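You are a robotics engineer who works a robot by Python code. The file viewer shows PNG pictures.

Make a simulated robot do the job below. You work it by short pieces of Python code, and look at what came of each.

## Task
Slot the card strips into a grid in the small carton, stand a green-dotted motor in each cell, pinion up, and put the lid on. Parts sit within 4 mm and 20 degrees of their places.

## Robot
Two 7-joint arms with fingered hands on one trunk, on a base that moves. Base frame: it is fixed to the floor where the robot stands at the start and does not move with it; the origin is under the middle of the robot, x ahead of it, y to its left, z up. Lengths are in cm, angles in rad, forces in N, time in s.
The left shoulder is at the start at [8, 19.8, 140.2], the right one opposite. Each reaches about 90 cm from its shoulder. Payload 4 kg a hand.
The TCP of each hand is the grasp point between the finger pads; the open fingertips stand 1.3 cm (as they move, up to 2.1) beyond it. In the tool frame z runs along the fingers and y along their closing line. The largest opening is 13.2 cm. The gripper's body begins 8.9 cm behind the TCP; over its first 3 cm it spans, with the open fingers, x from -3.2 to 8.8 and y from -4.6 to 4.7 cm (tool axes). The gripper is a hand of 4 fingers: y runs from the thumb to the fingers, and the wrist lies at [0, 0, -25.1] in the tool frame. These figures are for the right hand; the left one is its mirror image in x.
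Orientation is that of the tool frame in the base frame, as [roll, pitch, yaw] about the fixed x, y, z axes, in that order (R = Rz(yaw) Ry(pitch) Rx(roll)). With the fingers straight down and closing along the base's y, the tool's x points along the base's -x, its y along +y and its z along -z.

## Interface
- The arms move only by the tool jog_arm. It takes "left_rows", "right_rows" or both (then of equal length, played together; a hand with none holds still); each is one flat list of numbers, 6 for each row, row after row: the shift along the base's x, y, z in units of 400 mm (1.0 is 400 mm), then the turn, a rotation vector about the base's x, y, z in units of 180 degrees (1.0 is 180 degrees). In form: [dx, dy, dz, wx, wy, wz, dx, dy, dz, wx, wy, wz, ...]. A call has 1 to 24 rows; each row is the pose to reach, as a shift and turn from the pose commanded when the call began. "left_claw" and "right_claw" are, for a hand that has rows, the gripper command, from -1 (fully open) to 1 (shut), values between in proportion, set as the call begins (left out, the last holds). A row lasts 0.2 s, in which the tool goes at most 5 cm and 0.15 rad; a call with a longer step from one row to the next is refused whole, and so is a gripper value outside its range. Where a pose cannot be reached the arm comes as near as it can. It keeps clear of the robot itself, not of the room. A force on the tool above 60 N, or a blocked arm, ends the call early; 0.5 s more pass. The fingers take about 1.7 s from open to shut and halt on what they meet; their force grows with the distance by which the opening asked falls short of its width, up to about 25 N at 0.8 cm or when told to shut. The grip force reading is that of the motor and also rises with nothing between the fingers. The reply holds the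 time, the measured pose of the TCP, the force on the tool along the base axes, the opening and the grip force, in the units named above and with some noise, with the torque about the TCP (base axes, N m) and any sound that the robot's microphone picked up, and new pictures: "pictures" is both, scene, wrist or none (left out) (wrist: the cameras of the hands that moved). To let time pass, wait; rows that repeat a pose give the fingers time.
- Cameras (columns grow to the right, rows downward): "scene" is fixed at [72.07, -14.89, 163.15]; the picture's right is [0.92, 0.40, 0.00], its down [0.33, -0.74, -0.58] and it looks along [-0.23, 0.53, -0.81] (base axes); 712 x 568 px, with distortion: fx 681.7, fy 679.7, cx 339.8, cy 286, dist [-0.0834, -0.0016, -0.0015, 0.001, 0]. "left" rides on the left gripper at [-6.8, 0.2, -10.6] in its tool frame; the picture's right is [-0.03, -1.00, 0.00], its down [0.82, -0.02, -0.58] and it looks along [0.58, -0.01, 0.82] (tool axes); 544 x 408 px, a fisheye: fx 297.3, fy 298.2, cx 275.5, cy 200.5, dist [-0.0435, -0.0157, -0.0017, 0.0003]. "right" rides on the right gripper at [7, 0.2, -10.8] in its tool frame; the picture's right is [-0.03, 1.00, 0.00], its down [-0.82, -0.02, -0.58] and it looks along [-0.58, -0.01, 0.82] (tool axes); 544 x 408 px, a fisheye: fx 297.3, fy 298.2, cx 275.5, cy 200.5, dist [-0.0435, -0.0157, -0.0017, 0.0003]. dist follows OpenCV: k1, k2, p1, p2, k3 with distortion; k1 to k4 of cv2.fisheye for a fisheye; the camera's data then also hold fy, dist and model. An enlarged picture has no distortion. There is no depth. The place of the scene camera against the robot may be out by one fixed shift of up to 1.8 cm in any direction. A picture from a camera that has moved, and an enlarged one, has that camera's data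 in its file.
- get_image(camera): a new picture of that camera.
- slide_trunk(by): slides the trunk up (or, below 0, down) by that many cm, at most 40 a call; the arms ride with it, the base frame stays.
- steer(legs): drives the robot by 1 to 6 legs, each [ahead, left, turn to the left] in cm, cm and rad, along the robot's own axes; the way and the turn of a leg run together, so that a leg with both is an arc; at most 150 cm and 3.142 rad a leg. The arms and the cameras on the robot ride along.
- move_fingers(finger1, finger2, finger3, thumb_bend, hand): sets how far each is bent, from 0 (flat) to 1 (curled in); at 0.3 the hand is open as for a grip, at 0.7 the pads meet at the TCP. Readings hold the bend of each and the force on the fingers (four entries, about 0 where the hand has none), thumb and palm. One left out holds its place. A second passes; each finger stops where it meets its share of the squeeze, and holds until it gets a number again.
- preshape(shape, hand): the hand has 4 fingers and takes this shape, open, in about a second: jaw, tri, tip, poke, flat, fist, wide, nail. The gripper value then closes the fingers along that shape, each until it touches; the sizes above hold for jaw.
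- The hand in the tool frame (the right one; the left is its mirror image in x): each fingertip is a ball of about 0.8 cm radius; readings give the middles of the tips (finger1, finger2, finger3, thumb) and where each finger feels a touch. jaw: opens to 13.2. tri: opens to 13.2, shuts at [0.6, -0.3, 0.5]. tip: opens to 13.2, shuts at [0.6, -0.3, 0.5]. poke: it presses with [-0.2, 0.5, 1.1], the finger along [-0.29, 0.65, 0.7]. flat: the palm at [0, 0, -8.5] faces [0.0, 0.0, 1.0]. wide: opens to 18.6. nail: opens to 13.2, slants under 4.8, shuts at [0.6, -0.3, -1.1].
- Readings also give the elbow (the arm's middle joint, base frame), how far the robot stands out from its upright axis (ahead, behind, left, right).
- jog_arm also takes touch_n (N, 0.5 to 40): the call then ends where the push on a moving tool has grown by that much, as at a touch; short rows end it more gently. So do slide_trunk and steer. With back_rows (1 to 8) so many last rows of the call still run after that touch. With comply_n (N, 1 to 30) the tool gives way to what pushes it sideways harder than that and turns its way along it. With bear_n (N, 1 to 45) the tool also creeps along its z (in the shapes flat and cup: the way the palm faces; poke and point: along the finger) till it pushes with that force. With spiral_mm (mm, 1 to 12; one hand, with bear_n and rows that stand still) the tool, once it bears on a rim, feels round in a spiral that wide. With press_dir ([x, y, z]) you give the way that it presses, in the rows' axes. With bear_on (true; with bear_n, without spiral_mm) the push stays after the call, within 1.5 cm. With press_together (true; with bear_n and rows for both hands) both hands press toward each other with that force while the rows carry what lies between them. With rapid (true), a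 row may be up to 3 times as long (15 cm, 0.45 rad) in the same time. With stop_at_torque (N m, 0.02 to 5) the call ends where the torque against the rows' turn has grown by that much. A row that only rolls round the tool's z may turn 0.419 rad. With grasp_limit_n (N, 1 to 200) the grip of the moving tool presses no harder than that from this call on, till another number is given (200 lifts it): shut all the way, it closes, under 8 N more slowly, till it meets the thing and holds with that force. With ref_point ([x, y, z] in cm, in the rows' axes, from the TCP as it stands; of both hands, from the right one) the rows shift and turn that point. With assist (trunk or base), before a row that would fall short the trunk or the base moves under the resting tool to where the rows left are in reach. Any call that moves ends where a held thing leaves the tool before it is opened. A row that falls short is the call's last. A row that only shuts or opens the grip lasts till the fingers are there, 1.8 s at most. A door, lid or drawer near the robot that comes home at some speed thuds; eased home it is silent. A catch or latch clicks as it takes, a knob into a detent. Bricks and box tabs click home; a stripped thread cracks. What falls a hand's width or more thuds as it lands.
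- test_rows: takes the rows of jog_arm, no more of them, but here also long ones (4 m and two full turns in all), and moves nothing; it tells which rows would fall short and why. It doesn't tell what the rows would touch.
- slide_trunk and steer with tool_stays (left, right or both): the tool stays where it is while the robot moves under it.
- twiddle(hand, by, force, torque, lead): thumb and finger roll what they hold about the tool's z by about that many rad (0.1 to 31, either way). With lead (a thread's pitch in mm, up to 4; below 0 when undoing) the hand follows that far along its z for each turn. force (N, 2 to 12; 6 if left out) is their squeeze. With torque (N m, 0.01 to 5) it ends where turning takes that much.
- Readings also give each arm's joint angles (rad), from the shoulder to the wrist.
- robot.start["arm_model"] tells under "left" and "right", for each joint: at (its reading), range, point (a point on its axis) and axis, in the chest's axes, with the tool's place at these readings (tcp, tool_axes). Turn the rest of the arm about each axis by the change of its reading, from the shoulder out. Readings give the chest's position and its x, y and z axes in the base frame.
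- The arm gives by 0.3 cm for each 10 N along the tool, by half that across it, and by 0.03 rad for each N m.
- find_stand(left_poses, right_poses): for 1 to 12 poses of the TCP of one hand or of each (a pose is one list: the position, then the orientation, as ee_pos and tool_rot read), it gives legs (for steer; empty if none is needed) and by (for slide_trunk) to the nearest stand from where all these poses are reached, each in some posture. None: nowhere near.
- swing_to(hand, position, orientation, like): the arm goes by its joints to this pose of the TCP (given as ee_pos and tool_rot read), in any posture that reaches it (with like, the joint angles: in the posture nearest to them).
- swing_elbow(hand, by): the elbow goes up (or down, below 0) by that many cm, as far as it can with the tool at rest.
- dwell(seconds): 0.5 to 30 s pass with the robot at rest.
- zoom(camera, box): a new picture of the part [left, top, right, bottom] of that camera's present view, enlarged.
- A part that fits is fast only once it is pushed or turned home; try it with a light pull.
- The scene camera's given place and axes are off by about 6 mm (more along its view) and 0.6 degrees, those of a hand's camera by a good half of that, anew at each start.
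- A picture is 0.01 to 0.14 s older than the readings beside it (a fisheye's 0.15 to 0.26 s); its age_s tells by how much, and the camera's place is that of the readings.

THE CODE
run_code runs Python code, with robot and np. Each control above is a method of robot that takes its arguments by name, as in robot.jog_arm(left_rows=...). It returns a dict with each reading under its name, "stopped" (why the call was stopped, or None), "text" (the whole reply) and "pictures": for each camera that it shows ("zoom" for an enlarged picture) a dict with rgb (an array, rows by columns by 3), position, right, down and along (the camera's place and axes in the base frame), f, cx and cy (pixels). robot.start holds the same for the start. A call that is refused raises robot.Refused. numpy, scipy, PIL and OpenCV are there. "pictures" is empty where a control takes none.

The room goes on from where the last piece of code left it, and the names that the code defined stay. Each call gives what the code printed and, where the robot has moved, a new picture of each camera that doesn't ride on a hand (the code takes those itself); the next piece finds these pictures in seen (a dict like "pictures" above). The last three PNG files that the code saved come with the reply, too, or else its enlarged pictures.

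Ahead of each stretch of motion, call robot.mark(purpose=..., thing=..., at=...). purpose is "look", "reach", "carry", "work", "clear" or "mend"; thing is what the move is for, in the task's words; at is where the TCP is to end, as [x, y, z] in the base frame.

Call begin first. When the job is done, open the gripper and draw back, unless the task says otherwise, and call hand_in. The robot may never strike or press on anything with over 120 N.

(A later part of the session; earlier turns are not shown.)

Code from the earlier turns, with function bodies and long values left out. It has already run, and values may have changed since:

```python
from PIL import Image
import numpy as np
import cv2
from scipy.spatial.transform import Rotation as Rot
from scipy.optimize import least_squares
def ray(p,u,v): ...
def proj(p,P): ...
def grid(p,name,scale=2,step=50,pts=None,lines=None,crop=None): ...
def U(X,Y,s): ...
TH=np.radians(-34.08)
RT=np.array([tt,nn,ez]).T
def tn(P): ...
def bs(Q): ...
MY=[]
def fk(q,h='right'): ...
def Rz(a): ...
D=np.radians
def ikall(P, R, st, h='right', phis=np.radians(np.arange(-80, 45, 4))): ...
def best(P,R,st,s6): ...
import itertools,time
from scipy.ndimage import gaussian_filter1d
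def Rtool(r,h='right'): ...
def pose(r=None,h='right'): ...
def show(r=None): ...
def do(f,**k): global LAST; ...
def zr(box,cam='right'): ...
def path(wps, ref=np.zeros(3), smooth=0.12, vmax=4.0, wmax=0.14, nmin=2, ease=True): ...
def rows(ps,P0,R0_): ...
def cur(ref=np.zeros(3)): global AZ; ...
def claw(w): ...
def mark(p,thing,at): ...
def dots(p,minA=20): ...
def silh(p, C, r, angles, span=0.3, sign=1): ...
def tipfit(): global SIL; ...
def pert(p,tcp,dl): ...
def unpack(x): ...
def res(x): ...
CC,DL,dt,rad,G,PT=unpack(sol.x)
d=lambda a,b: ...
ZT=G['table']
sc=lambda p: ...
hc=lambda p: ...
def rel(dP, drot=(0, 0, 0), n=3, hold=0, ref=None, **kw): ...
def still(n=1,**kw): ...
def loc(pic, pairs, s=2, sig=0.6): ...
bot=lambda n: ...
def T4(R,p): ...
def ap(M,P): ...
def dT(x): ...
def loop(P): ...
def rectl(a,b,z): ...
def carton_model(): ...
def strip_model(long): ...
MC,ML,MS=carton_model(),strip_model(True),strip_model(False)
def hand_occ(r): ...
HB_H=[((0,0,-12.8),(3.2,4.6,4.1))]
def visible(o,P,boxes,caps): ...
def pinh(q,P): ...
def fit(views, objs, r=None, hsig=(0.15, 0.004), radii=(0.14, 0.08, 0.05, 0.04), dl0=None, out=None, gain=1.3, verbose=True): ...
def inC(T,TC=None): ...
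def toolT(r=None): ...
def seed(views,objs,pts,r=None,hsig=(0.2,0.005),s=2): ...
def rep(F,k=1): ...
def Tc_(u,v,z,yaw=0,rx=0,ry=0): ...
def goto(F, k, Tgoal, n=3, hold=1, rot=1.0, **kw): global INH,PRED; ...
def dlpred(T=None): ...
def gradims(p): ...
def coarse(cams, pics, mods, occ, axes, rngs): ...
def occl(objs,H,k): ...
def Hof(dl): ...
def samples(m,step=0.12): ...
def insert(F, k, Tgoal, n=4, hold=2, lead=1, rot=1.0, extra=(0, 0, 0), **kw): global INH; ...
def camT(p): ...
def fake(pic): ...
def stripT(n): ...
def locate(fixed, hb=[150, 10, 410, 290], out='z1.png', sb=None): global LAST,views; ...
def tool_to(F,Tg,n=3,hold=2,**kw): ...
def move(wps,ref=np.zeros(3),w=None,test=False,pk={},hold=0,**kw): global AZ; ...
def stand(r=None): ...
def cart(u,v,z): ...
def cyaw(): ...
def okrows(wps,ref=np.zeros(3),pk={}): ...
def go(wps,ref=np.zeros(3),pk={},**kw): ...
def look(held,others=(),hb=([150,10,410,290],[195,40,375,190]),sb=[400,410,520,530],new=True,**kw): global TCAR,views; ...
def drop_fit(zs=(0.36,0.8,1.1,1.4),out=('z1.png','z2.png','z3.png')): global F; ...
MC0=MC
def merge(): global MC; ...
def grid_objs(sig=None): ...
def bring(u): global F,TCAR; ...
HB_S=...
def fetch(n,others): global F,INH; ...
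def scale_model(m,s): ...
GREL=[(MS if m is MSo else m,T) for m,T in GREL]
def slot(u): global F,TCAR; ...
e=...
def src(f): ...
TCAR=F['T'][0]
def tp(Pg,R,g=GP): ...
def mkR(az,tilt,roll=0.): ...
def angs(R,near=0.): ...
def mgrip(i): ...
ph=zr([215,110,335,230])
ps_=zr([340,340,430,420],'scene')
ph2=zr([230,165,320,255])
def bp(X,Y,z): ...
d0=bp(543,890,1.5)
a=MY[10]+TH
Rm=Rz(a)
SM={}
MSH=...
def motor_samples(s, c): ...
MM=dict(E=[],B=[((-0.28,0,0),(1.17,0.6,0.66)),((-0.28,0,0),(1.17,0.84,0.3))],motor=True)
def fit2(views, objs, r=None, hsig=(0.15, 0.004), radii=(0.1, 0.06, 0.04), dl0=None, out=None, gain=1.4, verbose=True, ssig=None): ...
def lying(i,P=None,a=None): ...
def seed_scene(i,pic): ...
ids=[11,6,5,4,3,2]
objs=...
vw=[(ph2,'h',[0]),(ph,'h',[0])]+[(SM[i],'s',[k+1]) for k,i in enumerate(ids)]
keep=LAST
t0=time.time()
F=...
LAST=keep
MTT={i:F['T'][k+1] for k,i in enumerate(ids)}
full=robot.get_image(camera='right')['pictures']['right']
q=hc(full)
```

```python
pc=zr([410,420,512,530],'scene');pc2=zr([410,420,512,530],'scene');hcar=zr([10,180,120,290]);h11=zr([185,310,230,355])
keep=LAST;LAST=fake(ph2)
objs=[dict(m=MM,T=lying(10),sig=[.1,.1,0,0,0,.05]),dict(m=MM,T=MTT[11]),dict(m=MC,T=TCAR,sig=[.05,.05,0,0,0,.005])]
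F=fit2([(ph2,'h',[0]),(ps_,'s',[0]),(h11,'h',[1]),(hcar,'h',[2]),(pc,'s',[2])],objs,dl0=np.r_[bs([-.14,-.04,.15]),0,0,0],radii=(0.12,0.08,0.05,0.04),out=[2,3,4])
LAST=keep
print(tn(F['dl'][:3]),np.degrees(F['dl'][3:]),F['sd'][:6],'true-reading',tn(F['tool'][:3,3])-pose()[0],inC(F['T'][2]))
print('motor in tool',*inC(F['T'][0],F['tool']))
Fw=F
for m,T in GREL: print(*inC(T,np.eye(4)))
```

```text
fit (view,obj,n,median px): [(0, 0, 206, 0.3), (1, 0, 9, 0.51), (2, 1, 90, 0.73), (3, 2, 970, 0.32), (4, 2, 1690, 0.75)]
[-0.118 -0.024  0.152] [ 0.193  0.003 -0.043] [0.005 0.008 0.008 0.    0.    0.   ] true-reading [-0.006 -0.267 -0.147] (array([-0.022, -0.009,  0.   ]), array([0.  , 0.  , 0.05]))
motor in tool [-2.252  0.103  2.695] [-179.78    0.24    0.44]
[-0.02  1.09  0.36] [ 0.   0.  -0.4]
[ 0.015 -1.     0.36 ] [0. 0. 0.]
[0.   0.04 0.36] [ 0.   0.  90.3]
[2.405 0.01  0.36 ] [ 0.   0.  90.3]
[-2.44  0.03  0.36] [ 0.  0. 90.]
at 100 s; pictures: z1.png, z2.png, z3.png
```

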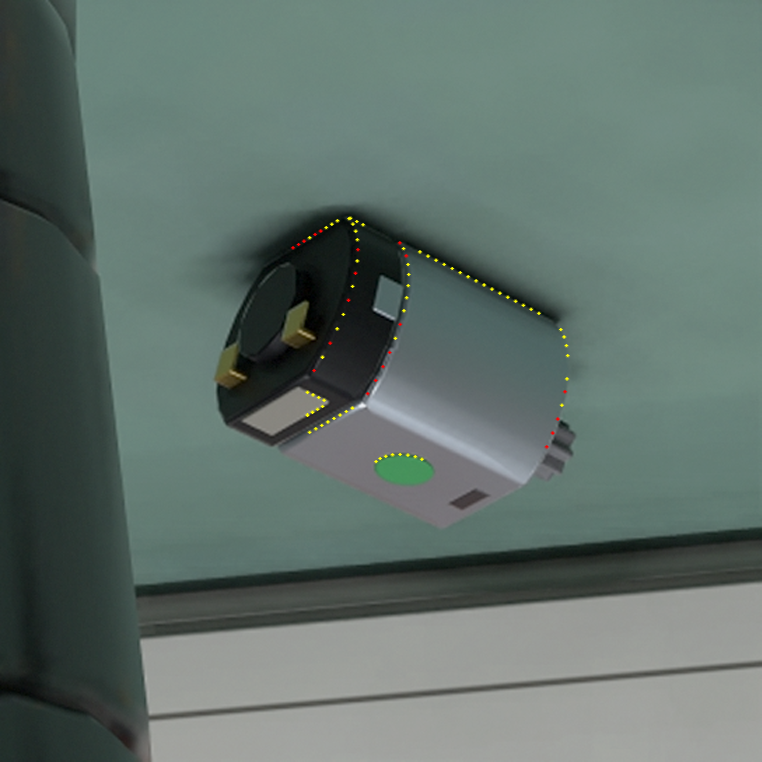

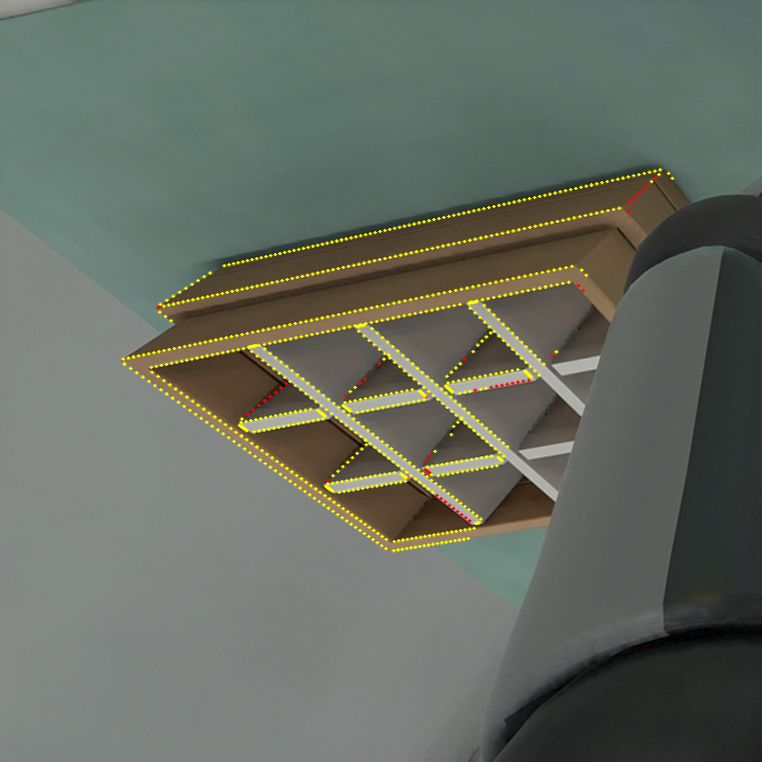

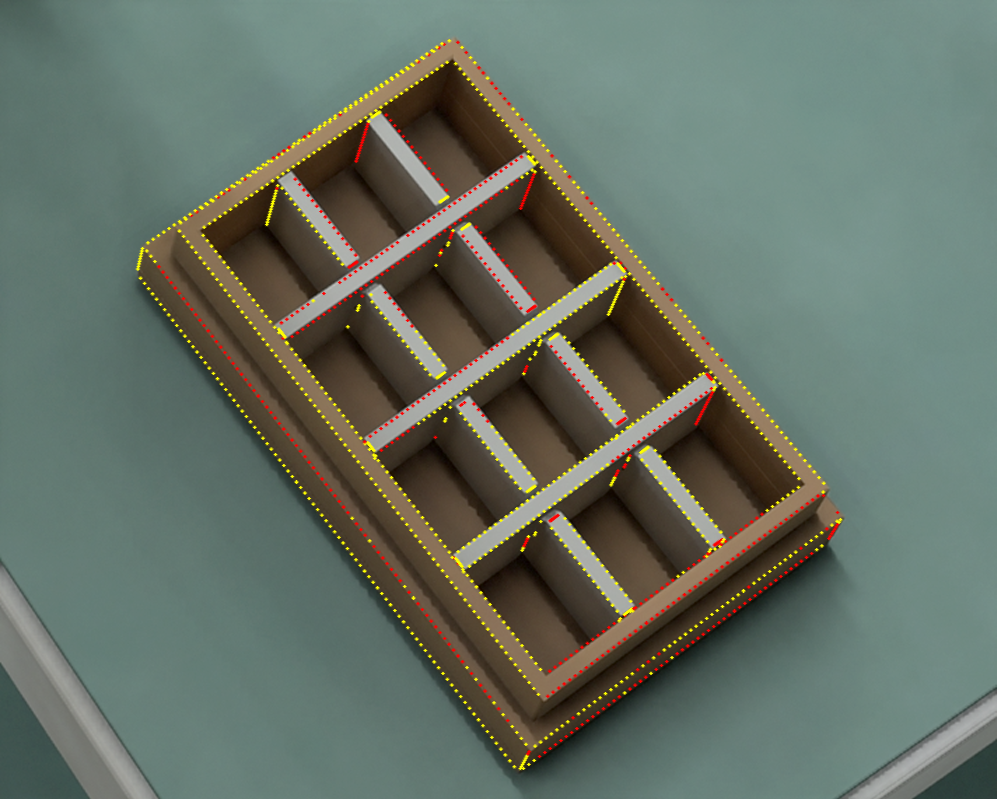

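```python
keep=LAST;LAST=fake(ph2)
objs=[dict(m=MC0,T=Fw['T'][2],sig=[.05,.05,0,0,0,.005])]+[dict(m=m,T=Fw['T'][2]@T,sig=[.04,.04,.02,.005,0,.005]) for m,T in GREL]
F=fit2([(hcar,'h'),(pc,'s'),(pc2,'s')],objs,dl0=Fw['dl'],radii=(0.06,0.04,0.04),out=[1])
LAST=keep
TCAR=F['T'][0]
for k in range(5): print(*inC(F['T'][k+1]))
GREL_new=[(GREL[k][0],np.linalg.inv(TCAR)@F['T'][k+1]) for k in range(5)]
# descend
GB=0.65
INM=T4(np.diag([1.,-1,-1]),[-1.79-GB,0,0.66])   # wanted pose of the motor in the tool frame
def down_to(F,k=0,n=5,hold=1,**kw):
    Tg=F['T'][k]@np.linalg.inv(INM);To=F['tool'];w=Rot.from_matrix(Tg[:3,:3]@To[:3,:3].T).as_rotvec();d=Tg[:3,3]-To[:3,3];o=[]
    for i in range(n+hold):
        f=(1-np.cos(np.pi*min(1,(i+1)/n)))/2;g=min(1,(i+1)/2.5)
        o+=list(np.r_[d[:2]*g,d[2]*f]/40)+list(w*g/np.pi)
    print('  correction',tn(d),np.degrees(tn(w)));return do(robot.jog_arm,right_rows=[float(x) for x in o],pictures='none',**kw)
down_to(Fw,hold=2)
HBM=[225,175,325,275]
def look_lying(T0,hb=HBM,out=[0],dl0=None):
    global LAST
    pic=zr(hb);keep=LAST;LAST=fake(pic)
    try:
        d=[x for x in dots(pic,200)];q=hc(pic);u0=proj(q,ap(T0,[0,0,MSH['H']]))[0];c=min(d,key=lambda x:np.linalg.norm(x[0]-u0))[0]
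        dl=np.r_[0,0,0.15,0,0,0] if dl0 is None else dl0.copy();o,dd=ray(q,*c);o=o+dl[:3];P=o+dd*(ZT+2*MSH['H']+MSH['ed']-o[2])/dd[2];dl[:2]+=T0[:2,3]-P[:2]
        F=fit2([(pic,'h')],[dict(m=MM,T=T0,sig=[0,0,0,0,0,.05])],hsig=(.5,.5,.2,.005,.005,.001),dl0=dl,radii=(0.1,0.06,0.04,0.03),out=out)
    finally: LAST=keep
    print('  motor in tool',*inC(F['T'][0],F['tool']),'true-reading',tn(F['tool'][:3,3])-pose()[0],'dl',tn(F['dl'][:3]),np.degrees(F['dl'][3:]));return F
F=look_lying(Fw['T'][0])
```

```text
fit (view,obj,n,median px): [(0, 0, 557, 0.16), (0, 1, 97, 0.23), (0, 2, 145, 0.19), (0, 3, 75, 0.18), (0, 4, 109, 0.2), (0, 5, 37, 0.17), (1, 0, 1023, 0.51), (1, 1, 280, 0.25), (1, 2, 276, 0.28), (1, 3, 154, 0.24), (1, 4, 156, 0.26), (1, 5, 156, 0.25), (2, 0, 1021, 0.5), (2, 1, 279, 0.25), (2, 2, 278, 0.27), (2, 3, 158, 0.24), (2, 4, 155, 0.26), (2, 5, 151, 0.25)]
[-0.035  1.045  0.376] [-0.01  0.   -0.03]
[-0.043 -0.998  0.38 ] [-0.08 -0.   -0.09]
[-0.036  0.039  0.379] [-0.09 -0.   89.99]
[2.399 0.019 0.373] [-0.11 -0.   89.96]
[-2.495  0.007  0.388] [ 0.04  0.   89.94]
  correction [-0.159 -0.152 -2.025] [-0.272 -0.172 -0.439]
t=101.3 stop None | P [34.35 52.38 81.29] ang [-100.2   -0.2    0.3] F [-0.1 -0.6 -0.7] w 2.86 ff [0.3, 0.1, 0.0, 0.1, 0.1, 0.0] q [ 0.67 -0.55  0.87  1.56  2.23  2.39  0.1 ]
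  fit (view,obj,n,median px): [(0, 0, 217, 0.31)]
  motor in tool [-2.668  0.019  0.779] [179.68   0.09  -0.08] true-reading [-0.126 -0.142  0.163] dl [-0.025  0.029  0.14 ] [ 0.206 -0.139  0.   ]
at 101 s; pictures: scene, z1.png
```

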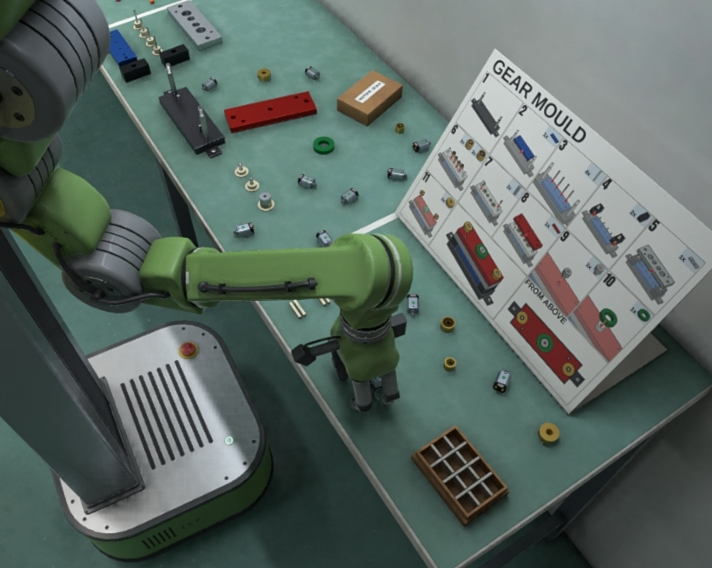

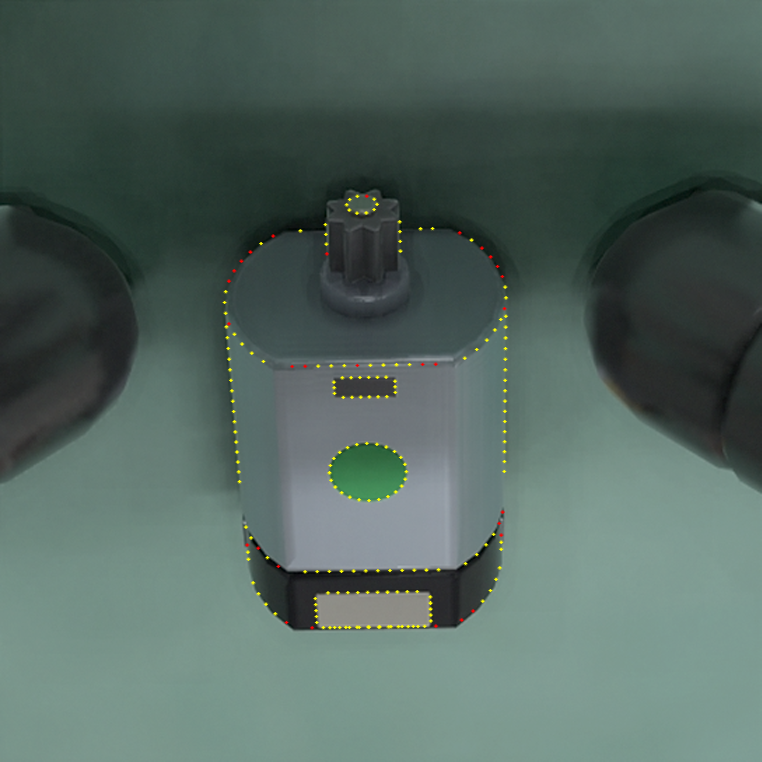

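```python
GREL=GREL_new;merge()
F=look_lying(F['T'][0]);F=look_lying(F['T'][0])
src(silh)
def balls(pic,F,ks=(1,2),out=None):
    # middles of the finger balls in the tool frame, from their outlines (depth along tool z from the readings)
    q=dict(F['cams'][0]);res_=[];im=pic['rgb'].copy()
    for k in ks:
        b=np.array(LAST['right_fingertips'][k]);Pb=ap(F['tool'],b);an=np.arange(130,250,6) if b[1]>0 else np.arange(-70,50,6)
        e=silh(q,Pb,0.8,an,0.2);ds=np.array([ray(q,*x)[1] for x in e]);o=q['position']
        def f(x):
            c=ap(F['tool'],[x[0],x[1],0.53])-o;return np.linalg.norm(np.cross(ds,c),axis=1)-0.8
        so=least_squares(f,b[:2],loss='soft_l1',f_scale=0.01);res_.append(so.x)
        for u,v in e: cv2.circle(im,(int(u),int(v)),1,(255,0,0),-1)
        print('  ball',k,so.x,b,np.median(abs(f(so.x))))
    if out: Image.fromarray(im).save(out)
    return res_
pic=zr([205,165,345,285]);keep=LAST;LAST=fake(pic);Fb=fit2([(pic,'h')],[dict(m=MM,T=F['T'][0],sig=[0,0,0,0,0,.05])],hsig=(.5,.5,.2,.005,.005,.001),dl0=F['dl'],radii=(0.2,0.1,0.06,0.04,0.03));LAST=keep
print(inC(Fb['T'][0],Fb['tool']));balls(pic,Fb,out='z2.png')
```

```text
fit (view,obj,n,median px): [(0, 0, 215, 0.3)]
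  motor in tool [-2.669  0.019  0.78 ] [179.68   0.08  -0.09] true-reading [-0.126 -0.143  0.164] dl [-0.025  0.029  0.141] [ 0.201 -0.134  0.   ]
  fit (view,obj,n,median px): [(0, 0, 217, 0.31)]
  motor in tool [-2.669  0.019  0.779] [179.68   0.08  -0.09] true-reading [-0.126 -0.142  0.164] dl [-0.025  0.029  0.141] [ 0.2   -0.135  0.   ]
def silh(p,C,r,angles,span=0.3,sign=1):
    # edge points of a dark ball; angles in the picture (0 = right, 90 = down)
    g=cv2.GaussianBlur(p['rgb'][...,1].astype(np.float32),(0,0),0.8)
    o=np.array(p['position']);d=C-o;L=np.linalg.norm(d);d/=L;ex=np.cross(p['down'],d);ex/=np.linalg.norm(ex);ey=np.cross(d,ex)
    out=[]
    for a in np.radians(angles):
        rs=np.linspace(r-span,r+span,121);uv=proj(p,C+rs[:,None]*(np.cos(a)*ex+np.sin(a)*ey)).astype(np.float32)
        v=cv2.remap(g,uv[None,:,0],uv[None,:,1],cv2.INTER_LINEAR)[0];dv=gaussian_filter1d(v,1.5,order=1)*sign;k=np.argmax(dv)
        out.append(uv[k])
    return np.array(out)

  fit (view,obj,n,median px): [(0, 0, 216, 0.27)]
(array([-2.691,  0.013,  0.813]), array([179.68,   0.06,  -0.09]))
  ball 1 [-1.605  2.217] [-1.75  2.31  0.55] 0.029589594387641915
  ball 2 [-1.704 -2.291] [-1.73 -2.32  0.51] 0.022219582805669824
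at 101 s; pictures: z1.png, z2.png
```

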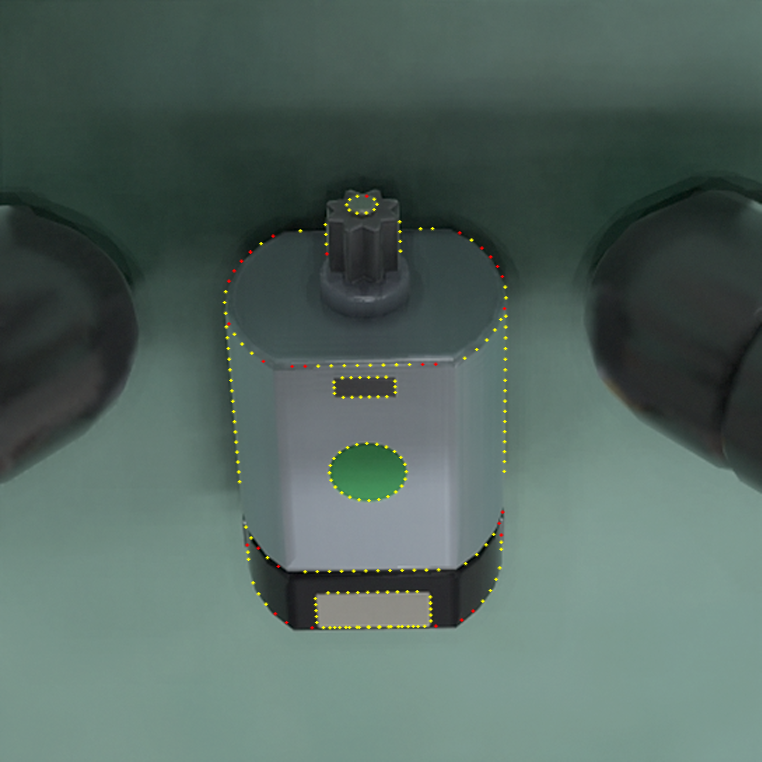

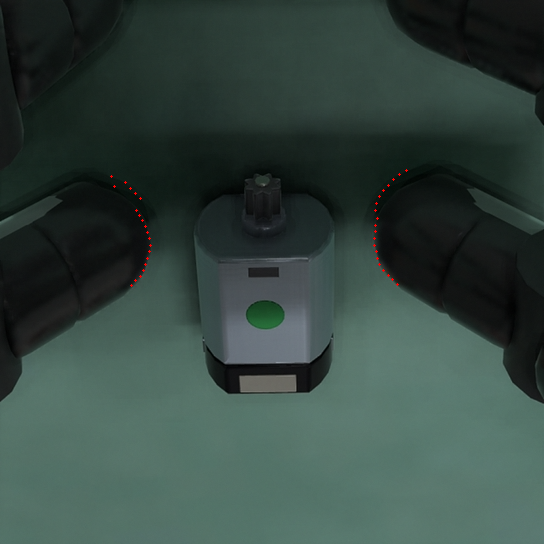

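```python
INM=T4(np.diag([1.,-1,-1]),[-1.77-GB,0,0.67])
def nudge(F,k=0,n=2,hold=2,rot=0.,**kw):
    Tg=F['T'][k]@np.linalg.inv(INM);To=F['tool'];w=Rot.from_matrix(Tg[:3,:3]@To[:3,:3].T).as_rotvec()*rot
    d=ap(F['T'][k],[GB,0,0])-ap(To,ap(INM,[GB,0,0]));kw.setdefault('pictures','none');print('  nudge',tn(d))
    return rel(tn(d),np.degrees(tn(w)),n=n,hold=hold,**kw)
nudge(F);F=look_lying(F['T'][0])
e=inC(F['T'][0],F['tool'])[0]-INM[:3,3];print(e)
if abs(e[0])<0.09 and abs(e[2])<0.08:
    still(4,right_claw=claw(1.4),grasp_limit_n=5,pictures='none')
    print(LAST['right_fingertips'],LAST['right_touch'],LAST['right_gripper_force'])
    grid(zr([205,145,345,285]),'z2.png',2)
```

```text
nudge [ 0.027  0.248 -0.108]
t=102.6 stop None | P [34.29 52.61 81.45] ang [-100.    -0.2    0.3] F [0.2 0.  2.7] w 2.96 ff [0.5, 0.7, 0.0, 0.1, 0.4, 0.0] q [ 0.66 -0.54  0.86  1.55  2.23  2.39  0.1 ]
Traceback (most recent call last):
  File "code78", line 6, in <module>
    nudge(F);F=look_lying(F['T'][0])
               ~~~~~~~~~~^^^^^^^^^^^
  File "code76", line 23, in look_lying
    d=[x for x in dots(pic,200)];q=hc(pic);u0=proj(q,ap(T0,[0,0,MSH['H']]))[0];c=min(d,key=lambda x:np.linalg.norm(x[0]-u0))[0]
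                                                                                 ~~~^^^^^^^^^^^^^^^^^^^^^^^^^^^^^^^^^^^^^^^^
ValueError: min() iterable argument is empty
at 103 s; pictures: scene, 298_zoom.png
```

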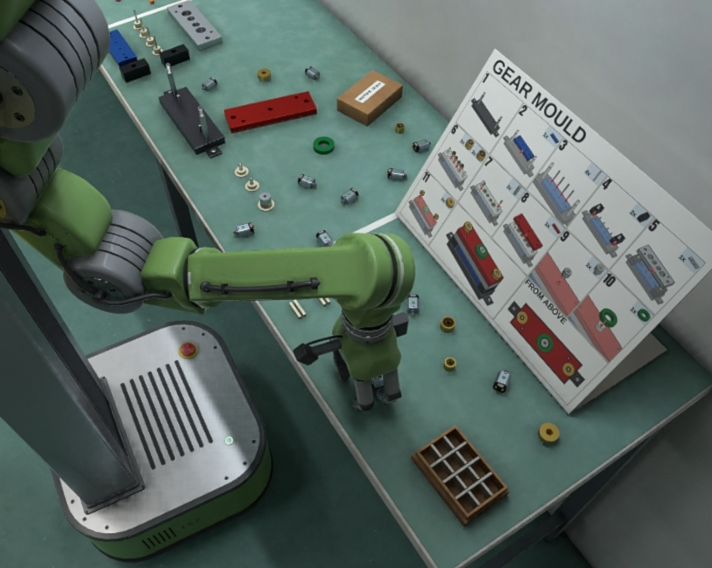

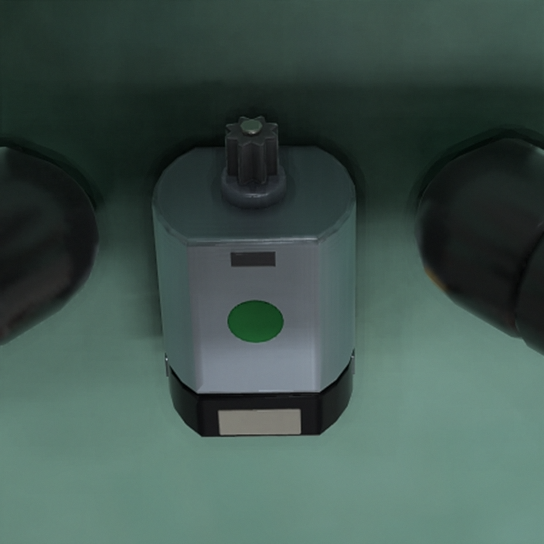

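```python
def dots(p,minA=20):
    im=cv2.GaussianBlur(p['rgb'].astype(np.float32),(0,0),1.0);m=((im[...,1]>1.65*im[...,0]+4)&(im[...,1]>1.38*im[...,2]+4)&(im[...,1]>35)).astype(np.uint8)
    n,lab,st,cen=cv2.connectedComponentsWithStats(m);H,W=m.shape
    return [(cen[k],st[k,4]) for k in range(1,n) if st[k,4]>minA and st[k,0]>0 and st[k,1]>0 and st[k,0]+st[k,2]<W and st[k,1]+st[k,3]<H]
print(dots(zr(HBM),100),dots(ph2,100),dots(SM[5],100))
F=look_lying(F['T'][0]);print(LAST['text'])
```

```text
[(array([255.03 , 321.022]), np.int32(1731))] [(array([270.701, 259.221]), np.int32(1908))] [(array([355.801, 285.889]), np.int32(712))]
  fit (view,obj,n,median px): [(0, 0, 217, 0.31)]
  motor in tool [-2.397 -0.04   0.697] [179.7    0.09  -0.03] true-reading [-0.076 -0.092 -0.078] dl [0.011 0.077 0.073] [ 0.32  -0.193  0.   ]
clock: 102.6
left_ee_pos: [-18.16, 66.49, 92.15]
left_tool_rot: [-3.138, -0.004, -2.246]
left_force: [0.6, 0.4, -0.4]
left_mean force: [0.15, -0.11, 0.15]
left_ft_torque: [0.04, 0.0, -0.01]
left_grip_width: 13.16
left_gripper_force: 0.0
left_shape: jaw
left_bend: [0.3, 0.3, 0.3, 0.3]
left_finger forces: [0.0, 0.0, 0.0, 0.0, 0.0, 0.1]
left_fingertips: [[-1.76, 7.44, 0.41], [1.85, 7.43, 0.51], [1.85, -7.41, 0.43], [-1.76, -7.44, 0.47]]
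left_joint angles: [1.25, -0.78, 1.361, 1.477, 1.852, 2.854, 2.173]
left_elbow: [-2.42, 42.65, 106.26]
right_ee_pos: [57.88, 24.36, 81.45]
right_tool_rot: [-3.136, -0.004, -2.341]
right_force: [0.2, -0.1, 2.7]
right_mean force: [-0.46, -0.79, 2.36]
right_ft_torque: [-0.04, 0.0, -0.01]
right_grip_width: 2.96
right_gripper_force: 0.0
right_shape: jaw
right_bend: [0.61, 0.61, 0.61, 0.61]
right_finger forces: [0.5, 0.7, 0.0, 0.1, 0.4, 0.0]
right_fingertips: [[1.85, 2.31, 0.49], [-1.81, 2.24, 0.54], [-1.73, -2.32, 0.51], [1.84, -2.3, 0.58]]
right_touch: [[1.52, 2.12, 1.45], [-2.06, 2.02, 1.42], -, [1.68, -2.54, 1.48]]
right_joint angles: [0.66, -0.543, 0.864, 1.55, 2.234, 2.389, 0.103]
right_elbow: [28.78, 17.31, 100.81]
right joints allow a turn about the tool's z of: [3.142, -1.92]
trunk travel left (down, up): [-71.1, 12.9]
robot x, y, heading: [7.93, 23.64, 0.897]
stands out: [37.2, 27.5, 55.7, 44.8]
chest position: [8.1, 23.56, 130.16]
chest axes: [[0.6248, 0.7807, -0.0004], [-0.7807, 0.6248, -0.0002], [0.0001, 0.0005, 1.0]]
stops so far: 1
at 103 s; pictures: z1.png
```

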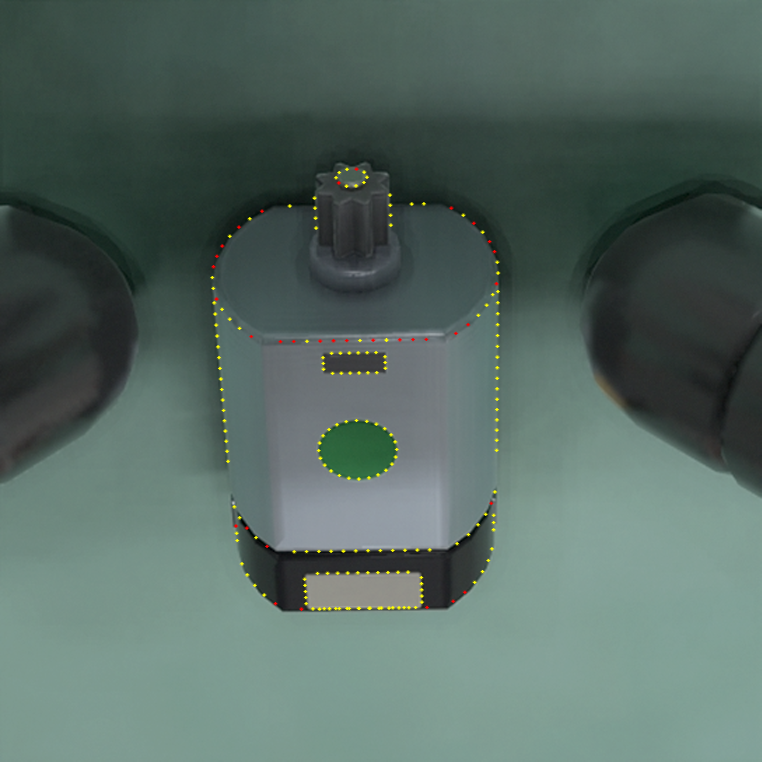

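```python
still(4,right_claw=claw(1.4),grasp_limit_n=5,pictures='none')
print(LAST['right_fingertips'],LAST['right_touch'],LAST['right_gripper_force'],LAST['right_mean force'])
def look_held(INH0,hb=HBM,out=[0],sig=[.15,.1,.15,.05,.08,.05],verbose=True):
    global LAST
    pic=zr(hb);keep=LAST;LAST=fake(pic)
    try:
        T0=toolT()@INH0;d=[x for x in dots(pic,200)];q=hc(pic);P0=ap(T0,[0,0,MSH['H']]);u0=proj(q,P0)[0]
        if d:
            c=min(d,key=lambda x:np.linalg.norm(x[0]-u0))[0];o,dd=ray(q,*c);T0=T4(np.eye(3),o+dd*((P0-o)@dd)-P0)@T0
        F=fit2([(pic,'h')],[dict(m=MM,T=T0,sig=sig,held=True)],hsig=(1e-4,1e-5),radii=(0.12,0.07,0.04,0.03),out=out,verbose=verbose)
    finally: LAST=keep
    M=np.linalg.inv(F['tool'])@F['T'][0];print('  in hand',M[:3,3],np.degrees(Rot.from_matrix(INM[:3,:3].T@M[:3,:3]).as_rotvec()),'sd',F['sd'][6:9],np.degrees(F['sd'][9:12]));return M
INH=look_held(np.linalg.inv(F['tool'])@F['T'][0])
grid(zr([205,145,345,285]),'z2.png',2)
```

```text
t=104.7 stop None | P [34.37 52.65 81.47] ang [-100.2   -0.1    0.3] F [0.3 0.4 2.7] w 1.4 ff [0.0, 1.9, 3.1, 0.1, 0.0, 0.1] q [ 0.66 -0.54  0.86  1.55  2.24  2.39  0.1 ]
[[1.75, 1.38, 0.52], [-1.78, 1.61, 0.56], [-1.83, -1.58, 0.56], [1.78, -1.45, 0.54]] [None, [-1.92, 1.17, 0.91], [-1.86, -1.29, 1.09], None] 0.1 [0.23, -0.49, 1.81]
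  fit (view,obj,n,median px): [(0, 0, 178, 0.32)]
  in hand [-2.397 -0.021  0.751] [-0.297 -0.068  0.228] sd [0.025 0.003 0.026] [0.239 0.187 0.102]
at 105 s; pictures: scene, z1.png, z2.png
```

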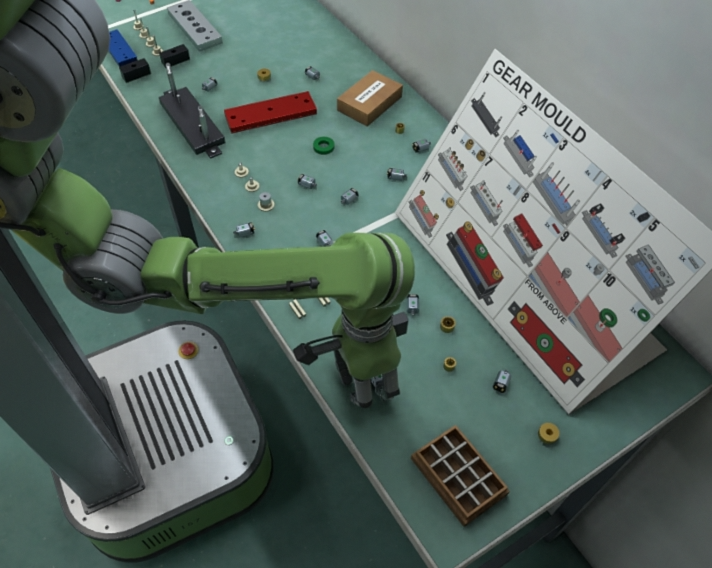

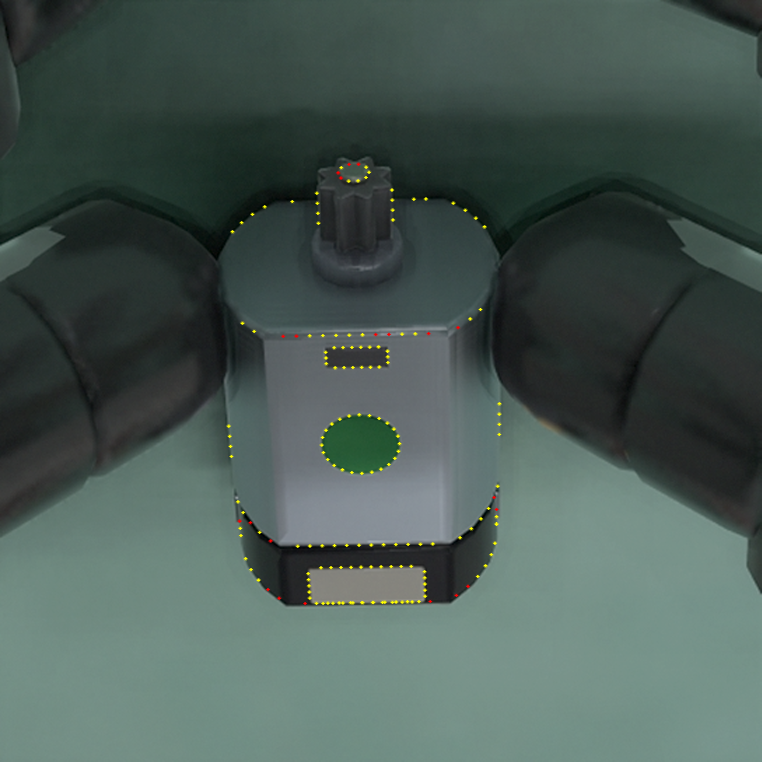

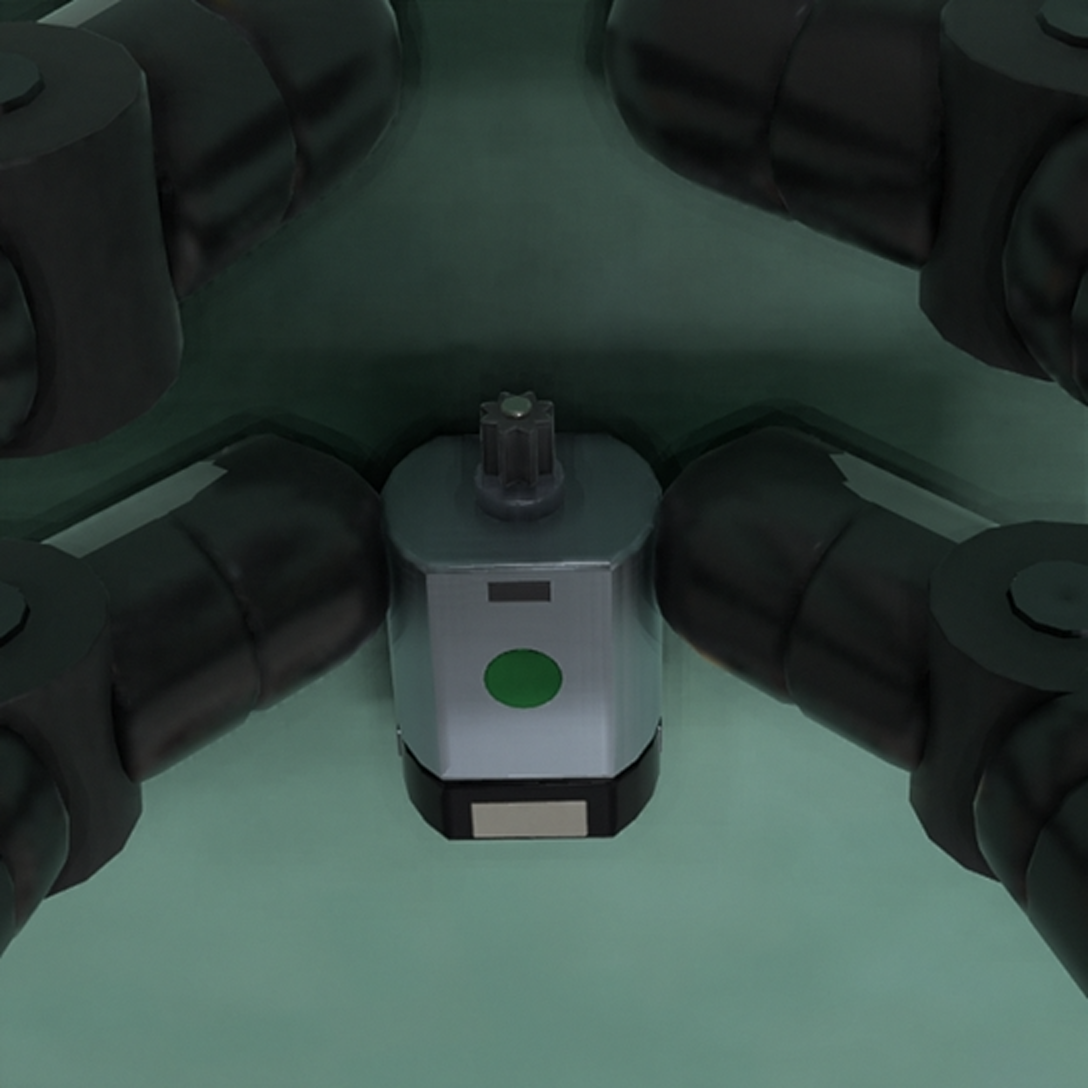

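```python
still(2,right_claw=claw(0.3),grasp_limit_n=5,pictures='none')
print(LAST['right_fingertips'],LAST['right_touch'],LAST['right_gripper_force'],LAST['right_mean force'])
INH=look_held(INH)
# plan the swing to the other wrist posture
def chestT(st): return T4(Rz(st[2]),[st[0],st[1],st[3]])
def fkT(q,st):
    p,R,pts,axs=fk(q);C=chestT(st);return C@T4(R,p),ap(C,pts)
st=stand();q0=np.array(LAST['right_joint angles']);print(fkT(q0,st)[0][:3,3],pose()[0])
def placeR(al=0.): return mkR(cyaw()+np.pi/2,D(al-90))
R1=placeR();P1=tp(cart(-3.63,2.05,9.0),R1);q1=best(P1,R1,st,-1)
R0_=pose()[1];P0=pose()[0]+[0,0,8];qa=min([q for q in ikall(P0,R0_,st) if q[5]>0],key=lambda q:np.linalg.norm(q-q0));print(qa,q1)
for f in np.linspace(0,1,13):
    T,pts=fkT(qa+(q1-qa)*f,st);P=T[:3,3];d=P-P0;u=(P1-P0)/np.linalg.norm(P1-P0);dev=np.linalg.norm(d-u*np.clip(d@u,0,np.linalg.norm(P1-P0)))
    print(round(f,2),P.round(1),'z',T[:3,2].round(2),'wrist',pts[6].round(1),'cam',ap(T,[7.5,0,-11]).round(1),round(dev,1))
```

```text
t=110.0 stop None | P [34.23 52.69 81.46] ang [-100.2   -0.2    0.3] F [0.3 0.6 3.1] w 1.12 ff [0.0, 5.0, 6.8, 0.1, 0.0, 0.0] q [ 0.66 -0.54  0.86  1.55  2.24  2.39  0.11]
[[1.83, 0.55, 0.28], [-1.77, 1.49, 0.48], [-1.79, -1.51, 0.56], [1.75, -0.93, 0.29]] [None, [-1.82, 1.05, 0.56], [-1.92, -1.13, 0.84], None] 5.0 [0.59, -0.21, 2.51]
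  fit (view,obj,n,median px): [(0, 0, 172, 0.3)]
  in hand [-2.409 -0.006  0.737] [-0.203 -0.082  0.108] sd [0.023 0.003 0.024] [0.235 0.177 0.103]
[34.399 52.652 81.445] [34.225 52.687 81.46 ]
[ 0.652 -0.733  1.3    1.422  2.04   2.637 -0.079] [ 1.44  -0.41   1.134  0.497  2.181 -1.89   0.256]
0.0 [34.2 52.8 89.4] z [ 0. -0. -1.] wrist [ 34.1  52.8 107.6] cam [ 32.8  45.4 100.5] 0.1
0.08 [42.9 49.4 88.5] z [ 0.27 -0.11 -0.96] wrist [ 38.1  51.4 105.8] cam [39.4 43.2 99.7] 6.1
0.17 [51.  47.  89.2] z [ 0.51 -0.17 -0.85] wrist [ 41.9  50.1 104.6] cam [ 45.5  41.5 100. ] 10.9
0.25 [58.1 45.8 91.2] z [ 0.71 -0.17 -0.69] wrist [ 45.2  48.9 103.6] cam [ 50.9  40.6 101.2] 15.5
0.33 [63.6 46.  93.7] z [ 0.86 -0.11 -0.5 ] wrist [ 48.1  47.9 102.9] cam [ 55.4  40.6 102.6] 19.8
0.42 [67.5 47.4 96.3] z [ 0.95  0.01 -0.32] wrist [ 50.3  47.2 102.1] cam [ 58.6  41.3 104.1] 22.9
0.5 [69.5 49.8 98.3] z [ 0.97  0.18 -0.16] wrist [ 51.9  46.5 101.2] cam [ 60.6  42.7 105.2] 24.4
0.58 [69.6 52.7 99.5] z [ 0.93  0.37 -0.03] wrist [ 52.8  45.9 100. ] cam [ 61.3  44.3 105.7] 24.1
0.67 [67.8 55.5 99.7] z [0.82 0.57 0.06] wrist [53.  45.2 98.6] cam [ 60.7  46.  105.5] 22.2
0.75 [64.4 57.8 98.7] z [0.66 0.75 0.1 ] wrist [52.5 44.3 97. ] cam [ 58.8  47.3 104.6] 18.7
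0.83 [59.6 59.1 96.8] z [0.45 0.89 0.1 ] wrist [51.5 43.  95.1] cam [ 55.9  47.9 103. ] 13.6
0.92 [53.9 59.  94.1] z [0.21 0.98 0.06] wrist [50.  41.3 93. ] cam [ 52.2  47.6 100.8] 7.3
1.0 [47.6 57.3 90.7] z [-0.04  1.    0.  ] wrist [48.2 39.2 90.7] cam [48.  46.3 98.2] 0.1
at 110 s; pictures: scene, z1.png
```

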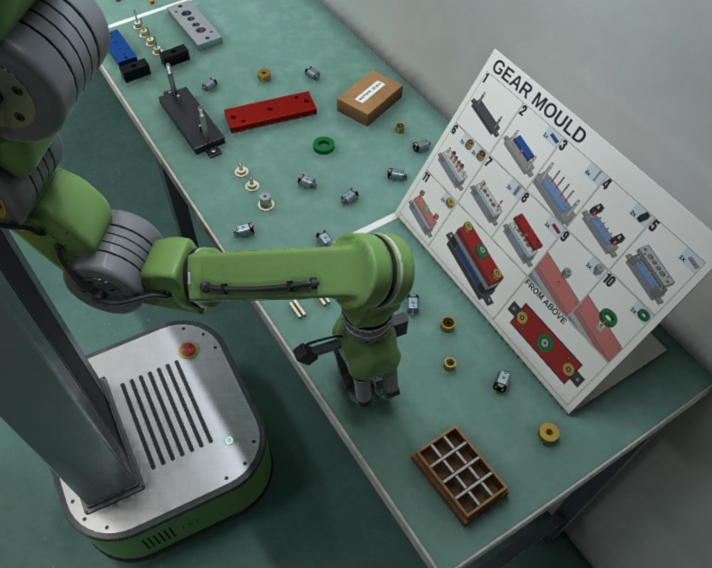

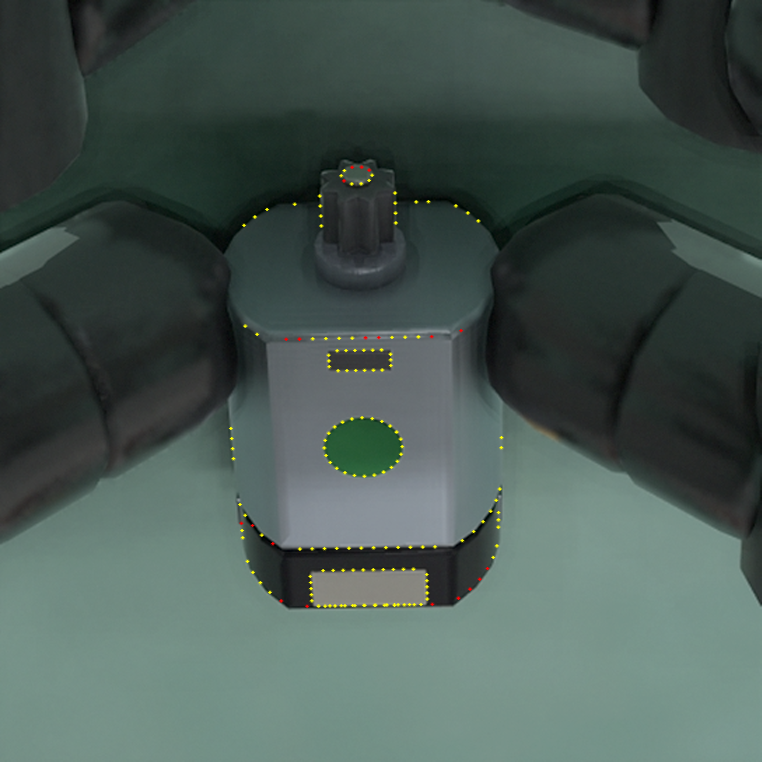

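```python
def hand_pts(w=2.0,held=True):
    pts=[]
    for x in(1.8,-1.8):
        for s in(1,-1):
            y=w/2+0.8;b=np.array([x,s*y,0.55]);sl=D(41-3.5*(y-1.0));j2=b+2.35*np.array([0,s*np.sin(sl),-np.cos(sl)]);j1=np.array([x,s*(4.1+0.45*(y-1.47)),-4.6]);j0=np.array([x,s*2.9,-9])
            pts+=[(*b,.9),(*(b+j2)/2,.9),(*j2,1.2),(*(j1+j2)/2,1.2),(*j1,1.45),(*(j1+j0)/2,1.4),(*j0,1.4)]
    for c,h in HB_S:
        for sg in itertools.product((1,0,-1),(1,0,-1),(1,-1)): pts.append((*(np.array(c)+np.array(h)*sg),0.))
    pts+=[(0,0,-18,4.5),(0,0,-22,4.5),(0,0,-26,5)]
    if held: pts+=[(-3.3,0,.75,.95),(-2.2,0,.75,.95)]
    return np.array(pts)
def sdbox(P,c,h,yaw=0.):
    Q=abs((P-c)@Rz(yaw))-h;return np.linalg.norm(np.maximum(Q,0),axis=1)+np.minimum(Q.max(1),0)
def env(P):
    d={};z=np.array([0,0,ZT])
    d['table']=sdbox(P,np.array([-20,71.5,ZT-3]),np.array([79.5,25.5,3]));d['wall']=96-P[:,1]
    nf=np.array([-26,15.])/np.hypot(26,15);d['poster']=np.maximum.reduce([(P[:,1]-74.4)*nf[0]+(P[:,2]-ZT)*nf[1],10.4-P[:,0],P[:,0]-52.4,P[:,2]-106])
    d['carton']=sdbox(P,cart(0,0,1.85),np.array([5.36,3.53,1.85]),cyaw())
    d['mould']=sdbox(P,z+[-27.5,55,4.3],np.array([10,2.6,4.3]));d['pins']=sdbox(P,z+[-7.2,57.3,1.6],np.array([6,1.4,1.6]))
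    d['lid']=sdbox(P,z+[-14.62,85.8,1.41],np.array([5.36,3.55,1.41]),D(109.2));d['plate']=sdbox(P,z+[-21.7,68.6,.6],np.array([2.6,8.5,.6]),D(-12))
    return d
def clearance(Ts,w=2.0,held=True,skip=()):
    H=hand_pts(w,held);out={}
    for i,T in enumerate(Ts):
        for k,v in env(ap(T,H[:,:3])).items():
            m=(v-H[:,3]).min()
            if k not in skip and m<out.get(k,(99,))[0]: out[k]=(round(float(m),1),i)
    return {k:v for k,v in out.items() if v[0]<6}
CU=[-3.68,-1.265,1.18,3.63];CV=[2.05,0.025,-2.025]
def cellT(i,j,z,du=0,dv=0): return T4(np.array([[0,-1,0],[0,0,-1],[1,0,0.]]),[CU[i]+du,CV[j]+dv,z])
def T_tn(T): return T4(RT.T@T[:3,:3],tn(T[:3,3]))
def swing(T,q,hand='right'):
    return do(robot.swing_to,hand=hand,position=[float(x) for x in bs(T[:3,3])],orientation=[float(x) for x in Rot.from_matrix(RT@T[:3,:3]).as_euler('xyz')],like=[float(x) for x in q])
Th=T_tn(TCAR@cellT(2,0,4.7)@np.linalg.inv(INH));print(Th)
mark('carry','green-dotted motor',Th[:3,3])
rel([0,0,7],n=5,pictures='none')
INH=look_held(INH)
st=stand();q0=np.array(LAST['right_joint angles']);q1=best(Th[:3,3]+[0,0,2.5],Th[:3,:3],st,-1)
for ff in (0.85,0.9,0.95,1.0):
    qm=q0+(q1-q0)*ff;Ts=[fkT(q0+(qm-q0)*f,st)[0] for f in np.linspace(0,1,25)];P0=Ts[0][:3,3];P1=Ts[-1][:3,3];u=(P1-P0)/np.linalg.norm(P1-P0)
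    print(ff,qm,P1,max(np.linalg.norm((T[:3,3]-P0)-u*np.clip((T[:3,3]-P0)@u,0,np.linalg.norm(P1-P0))) for T in Ts),min(T[2,3] for T in Ts),clearance(Ts))
```

```text
[[ 0.002  0.999 -0.04  52.403]
 [ 0.002  0.04   0.999 57.149]
 [ 1.    -0.002 -0.001 87.052]
 [ 0.     0.     0.     1.   ]]
t=111.8 stop None | P [34.46 52.68 88.34] ang [-100.2   -0.2    0.3] F [-0.  -0.1  0. ] w 1.11 ff [0.0, 4.7, 4.7, 0.0, 0.0, 0.0] q [ 0.66 -0.67  1.18  1.47  2.04  2.63 -0.09]
  fit (view,obj,n,median px): [(0, 0, 172, 0.32)]
  in hand [-2.408 -0.003  0.751] [-0.18  -0.704  0.262] sd [0.025 0.003 0.026] [0.248 0.181 0.108]
0.85 [ 1.33  -0.186  0.872  0.651  2.162 -1.224  0.212] [62.631 59.601 94.977] 13.529797041905722 87.270794406663 {'table': (5.1, 3), 'carton': (1.6, 3)}
0.9 [ 1.369 -0.158  0.853  0.603  2.169 -1.451  0.23 ] [59.407 59.406 93.381] 15.700454623335482 87.27137222687142 {'table': (5.1, 3), 'carton': (1.6, 3)}
0.95 [ 1.409 -0.129  0.835  0.554  2.176 -1.677  0.247] [55.955 58.625 91.558] 18.69682768110382 87.25695025612458 {'table': (5.1, 3), 'carton': (1.7, 3)}
1.0 [ 1.448 -0.101  0.817  0.506  2.183 -1.904  0.265] [52.378 57.236 89.55 ] 22.16038257944892 87.24705156001113 {'table': (4.2, 24), 'carton': (1.7, 24)}
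at 112 s; pictures: scene, z1.png
```

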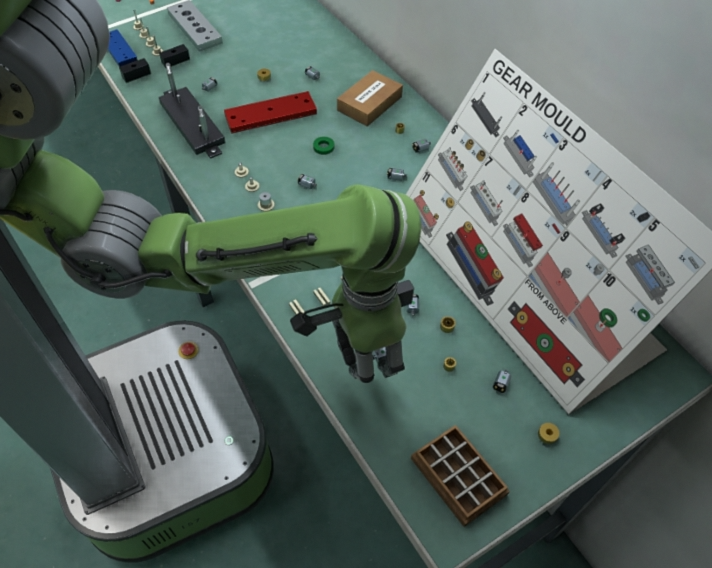

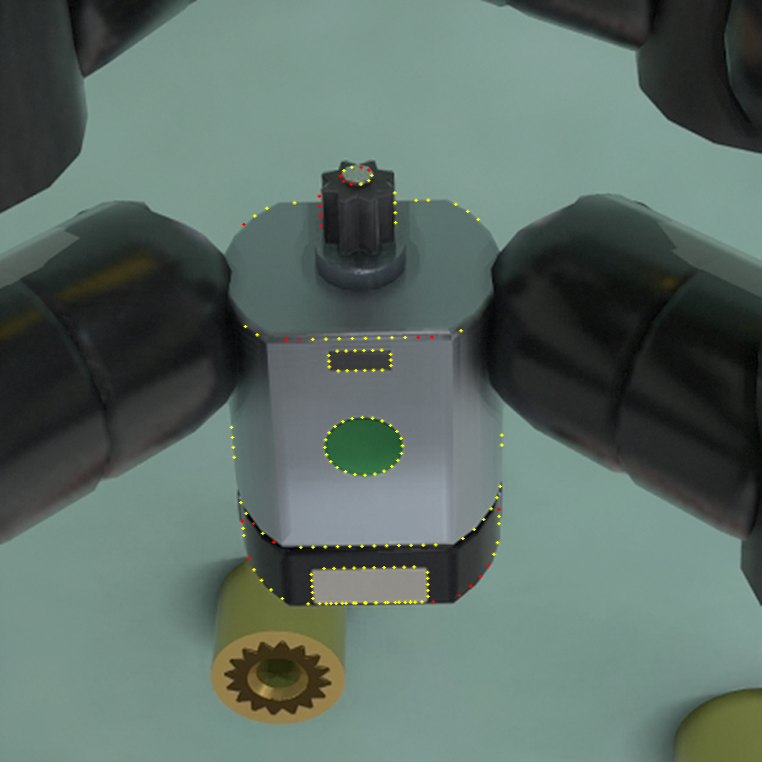

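```python
Th=T_tn(TCAR@cellT(2,0,4.8)@np.linalg.inv(INH))
q1=best(Th[:3,3]+[0,0,5],Th[:3,:3],st,-1);qm=q0+(q1-q0)*0.92;Ts=[fkT(q0+(qm-q0)*f,st)[0] for f in np.linspace(0,1,25)];print(qm,Ts[-1][:3,3],clearance(Ts))
swing(Ts[-1],qm);print(LAST['text'][:200] if LAST['stopped'] else '',stand())
INH=look_held(INH)
```

```text
[ 1.385 -0.225  0.972  0.6    2.16  -1.537  0.301] [57.872 59.169 95.638] {'table': (5.5, 3), 'carton': (2.1, 3)}
t=119.8 stop None | P [57.79 59.15 95.69] ang [ 78.9 -93.9   5.9] F [ 0.1  0.6 -0.4] w 1.11 ff [0.1, 4.4, 4.5, 0.0, 0.0, 0.0] q [ 1.38 -0.19  0.83  0.77  2.14 -1.52  0.35]
 (np.float64(-6.473235539240064), np.float64(24.005528980914367), np.float64(1.4918082090796676), np.float64(130.27))
  fit (view,obj,n,median px): [(0, 0, 172, 0.45)]
  in hand [-2.375  0.004  0.832] [-0.147  0.235  0.204] sd [0.028 0.004 0.029] [0.285 0.213 0.112]
at 120 s; pictures: scene, z1.png
```

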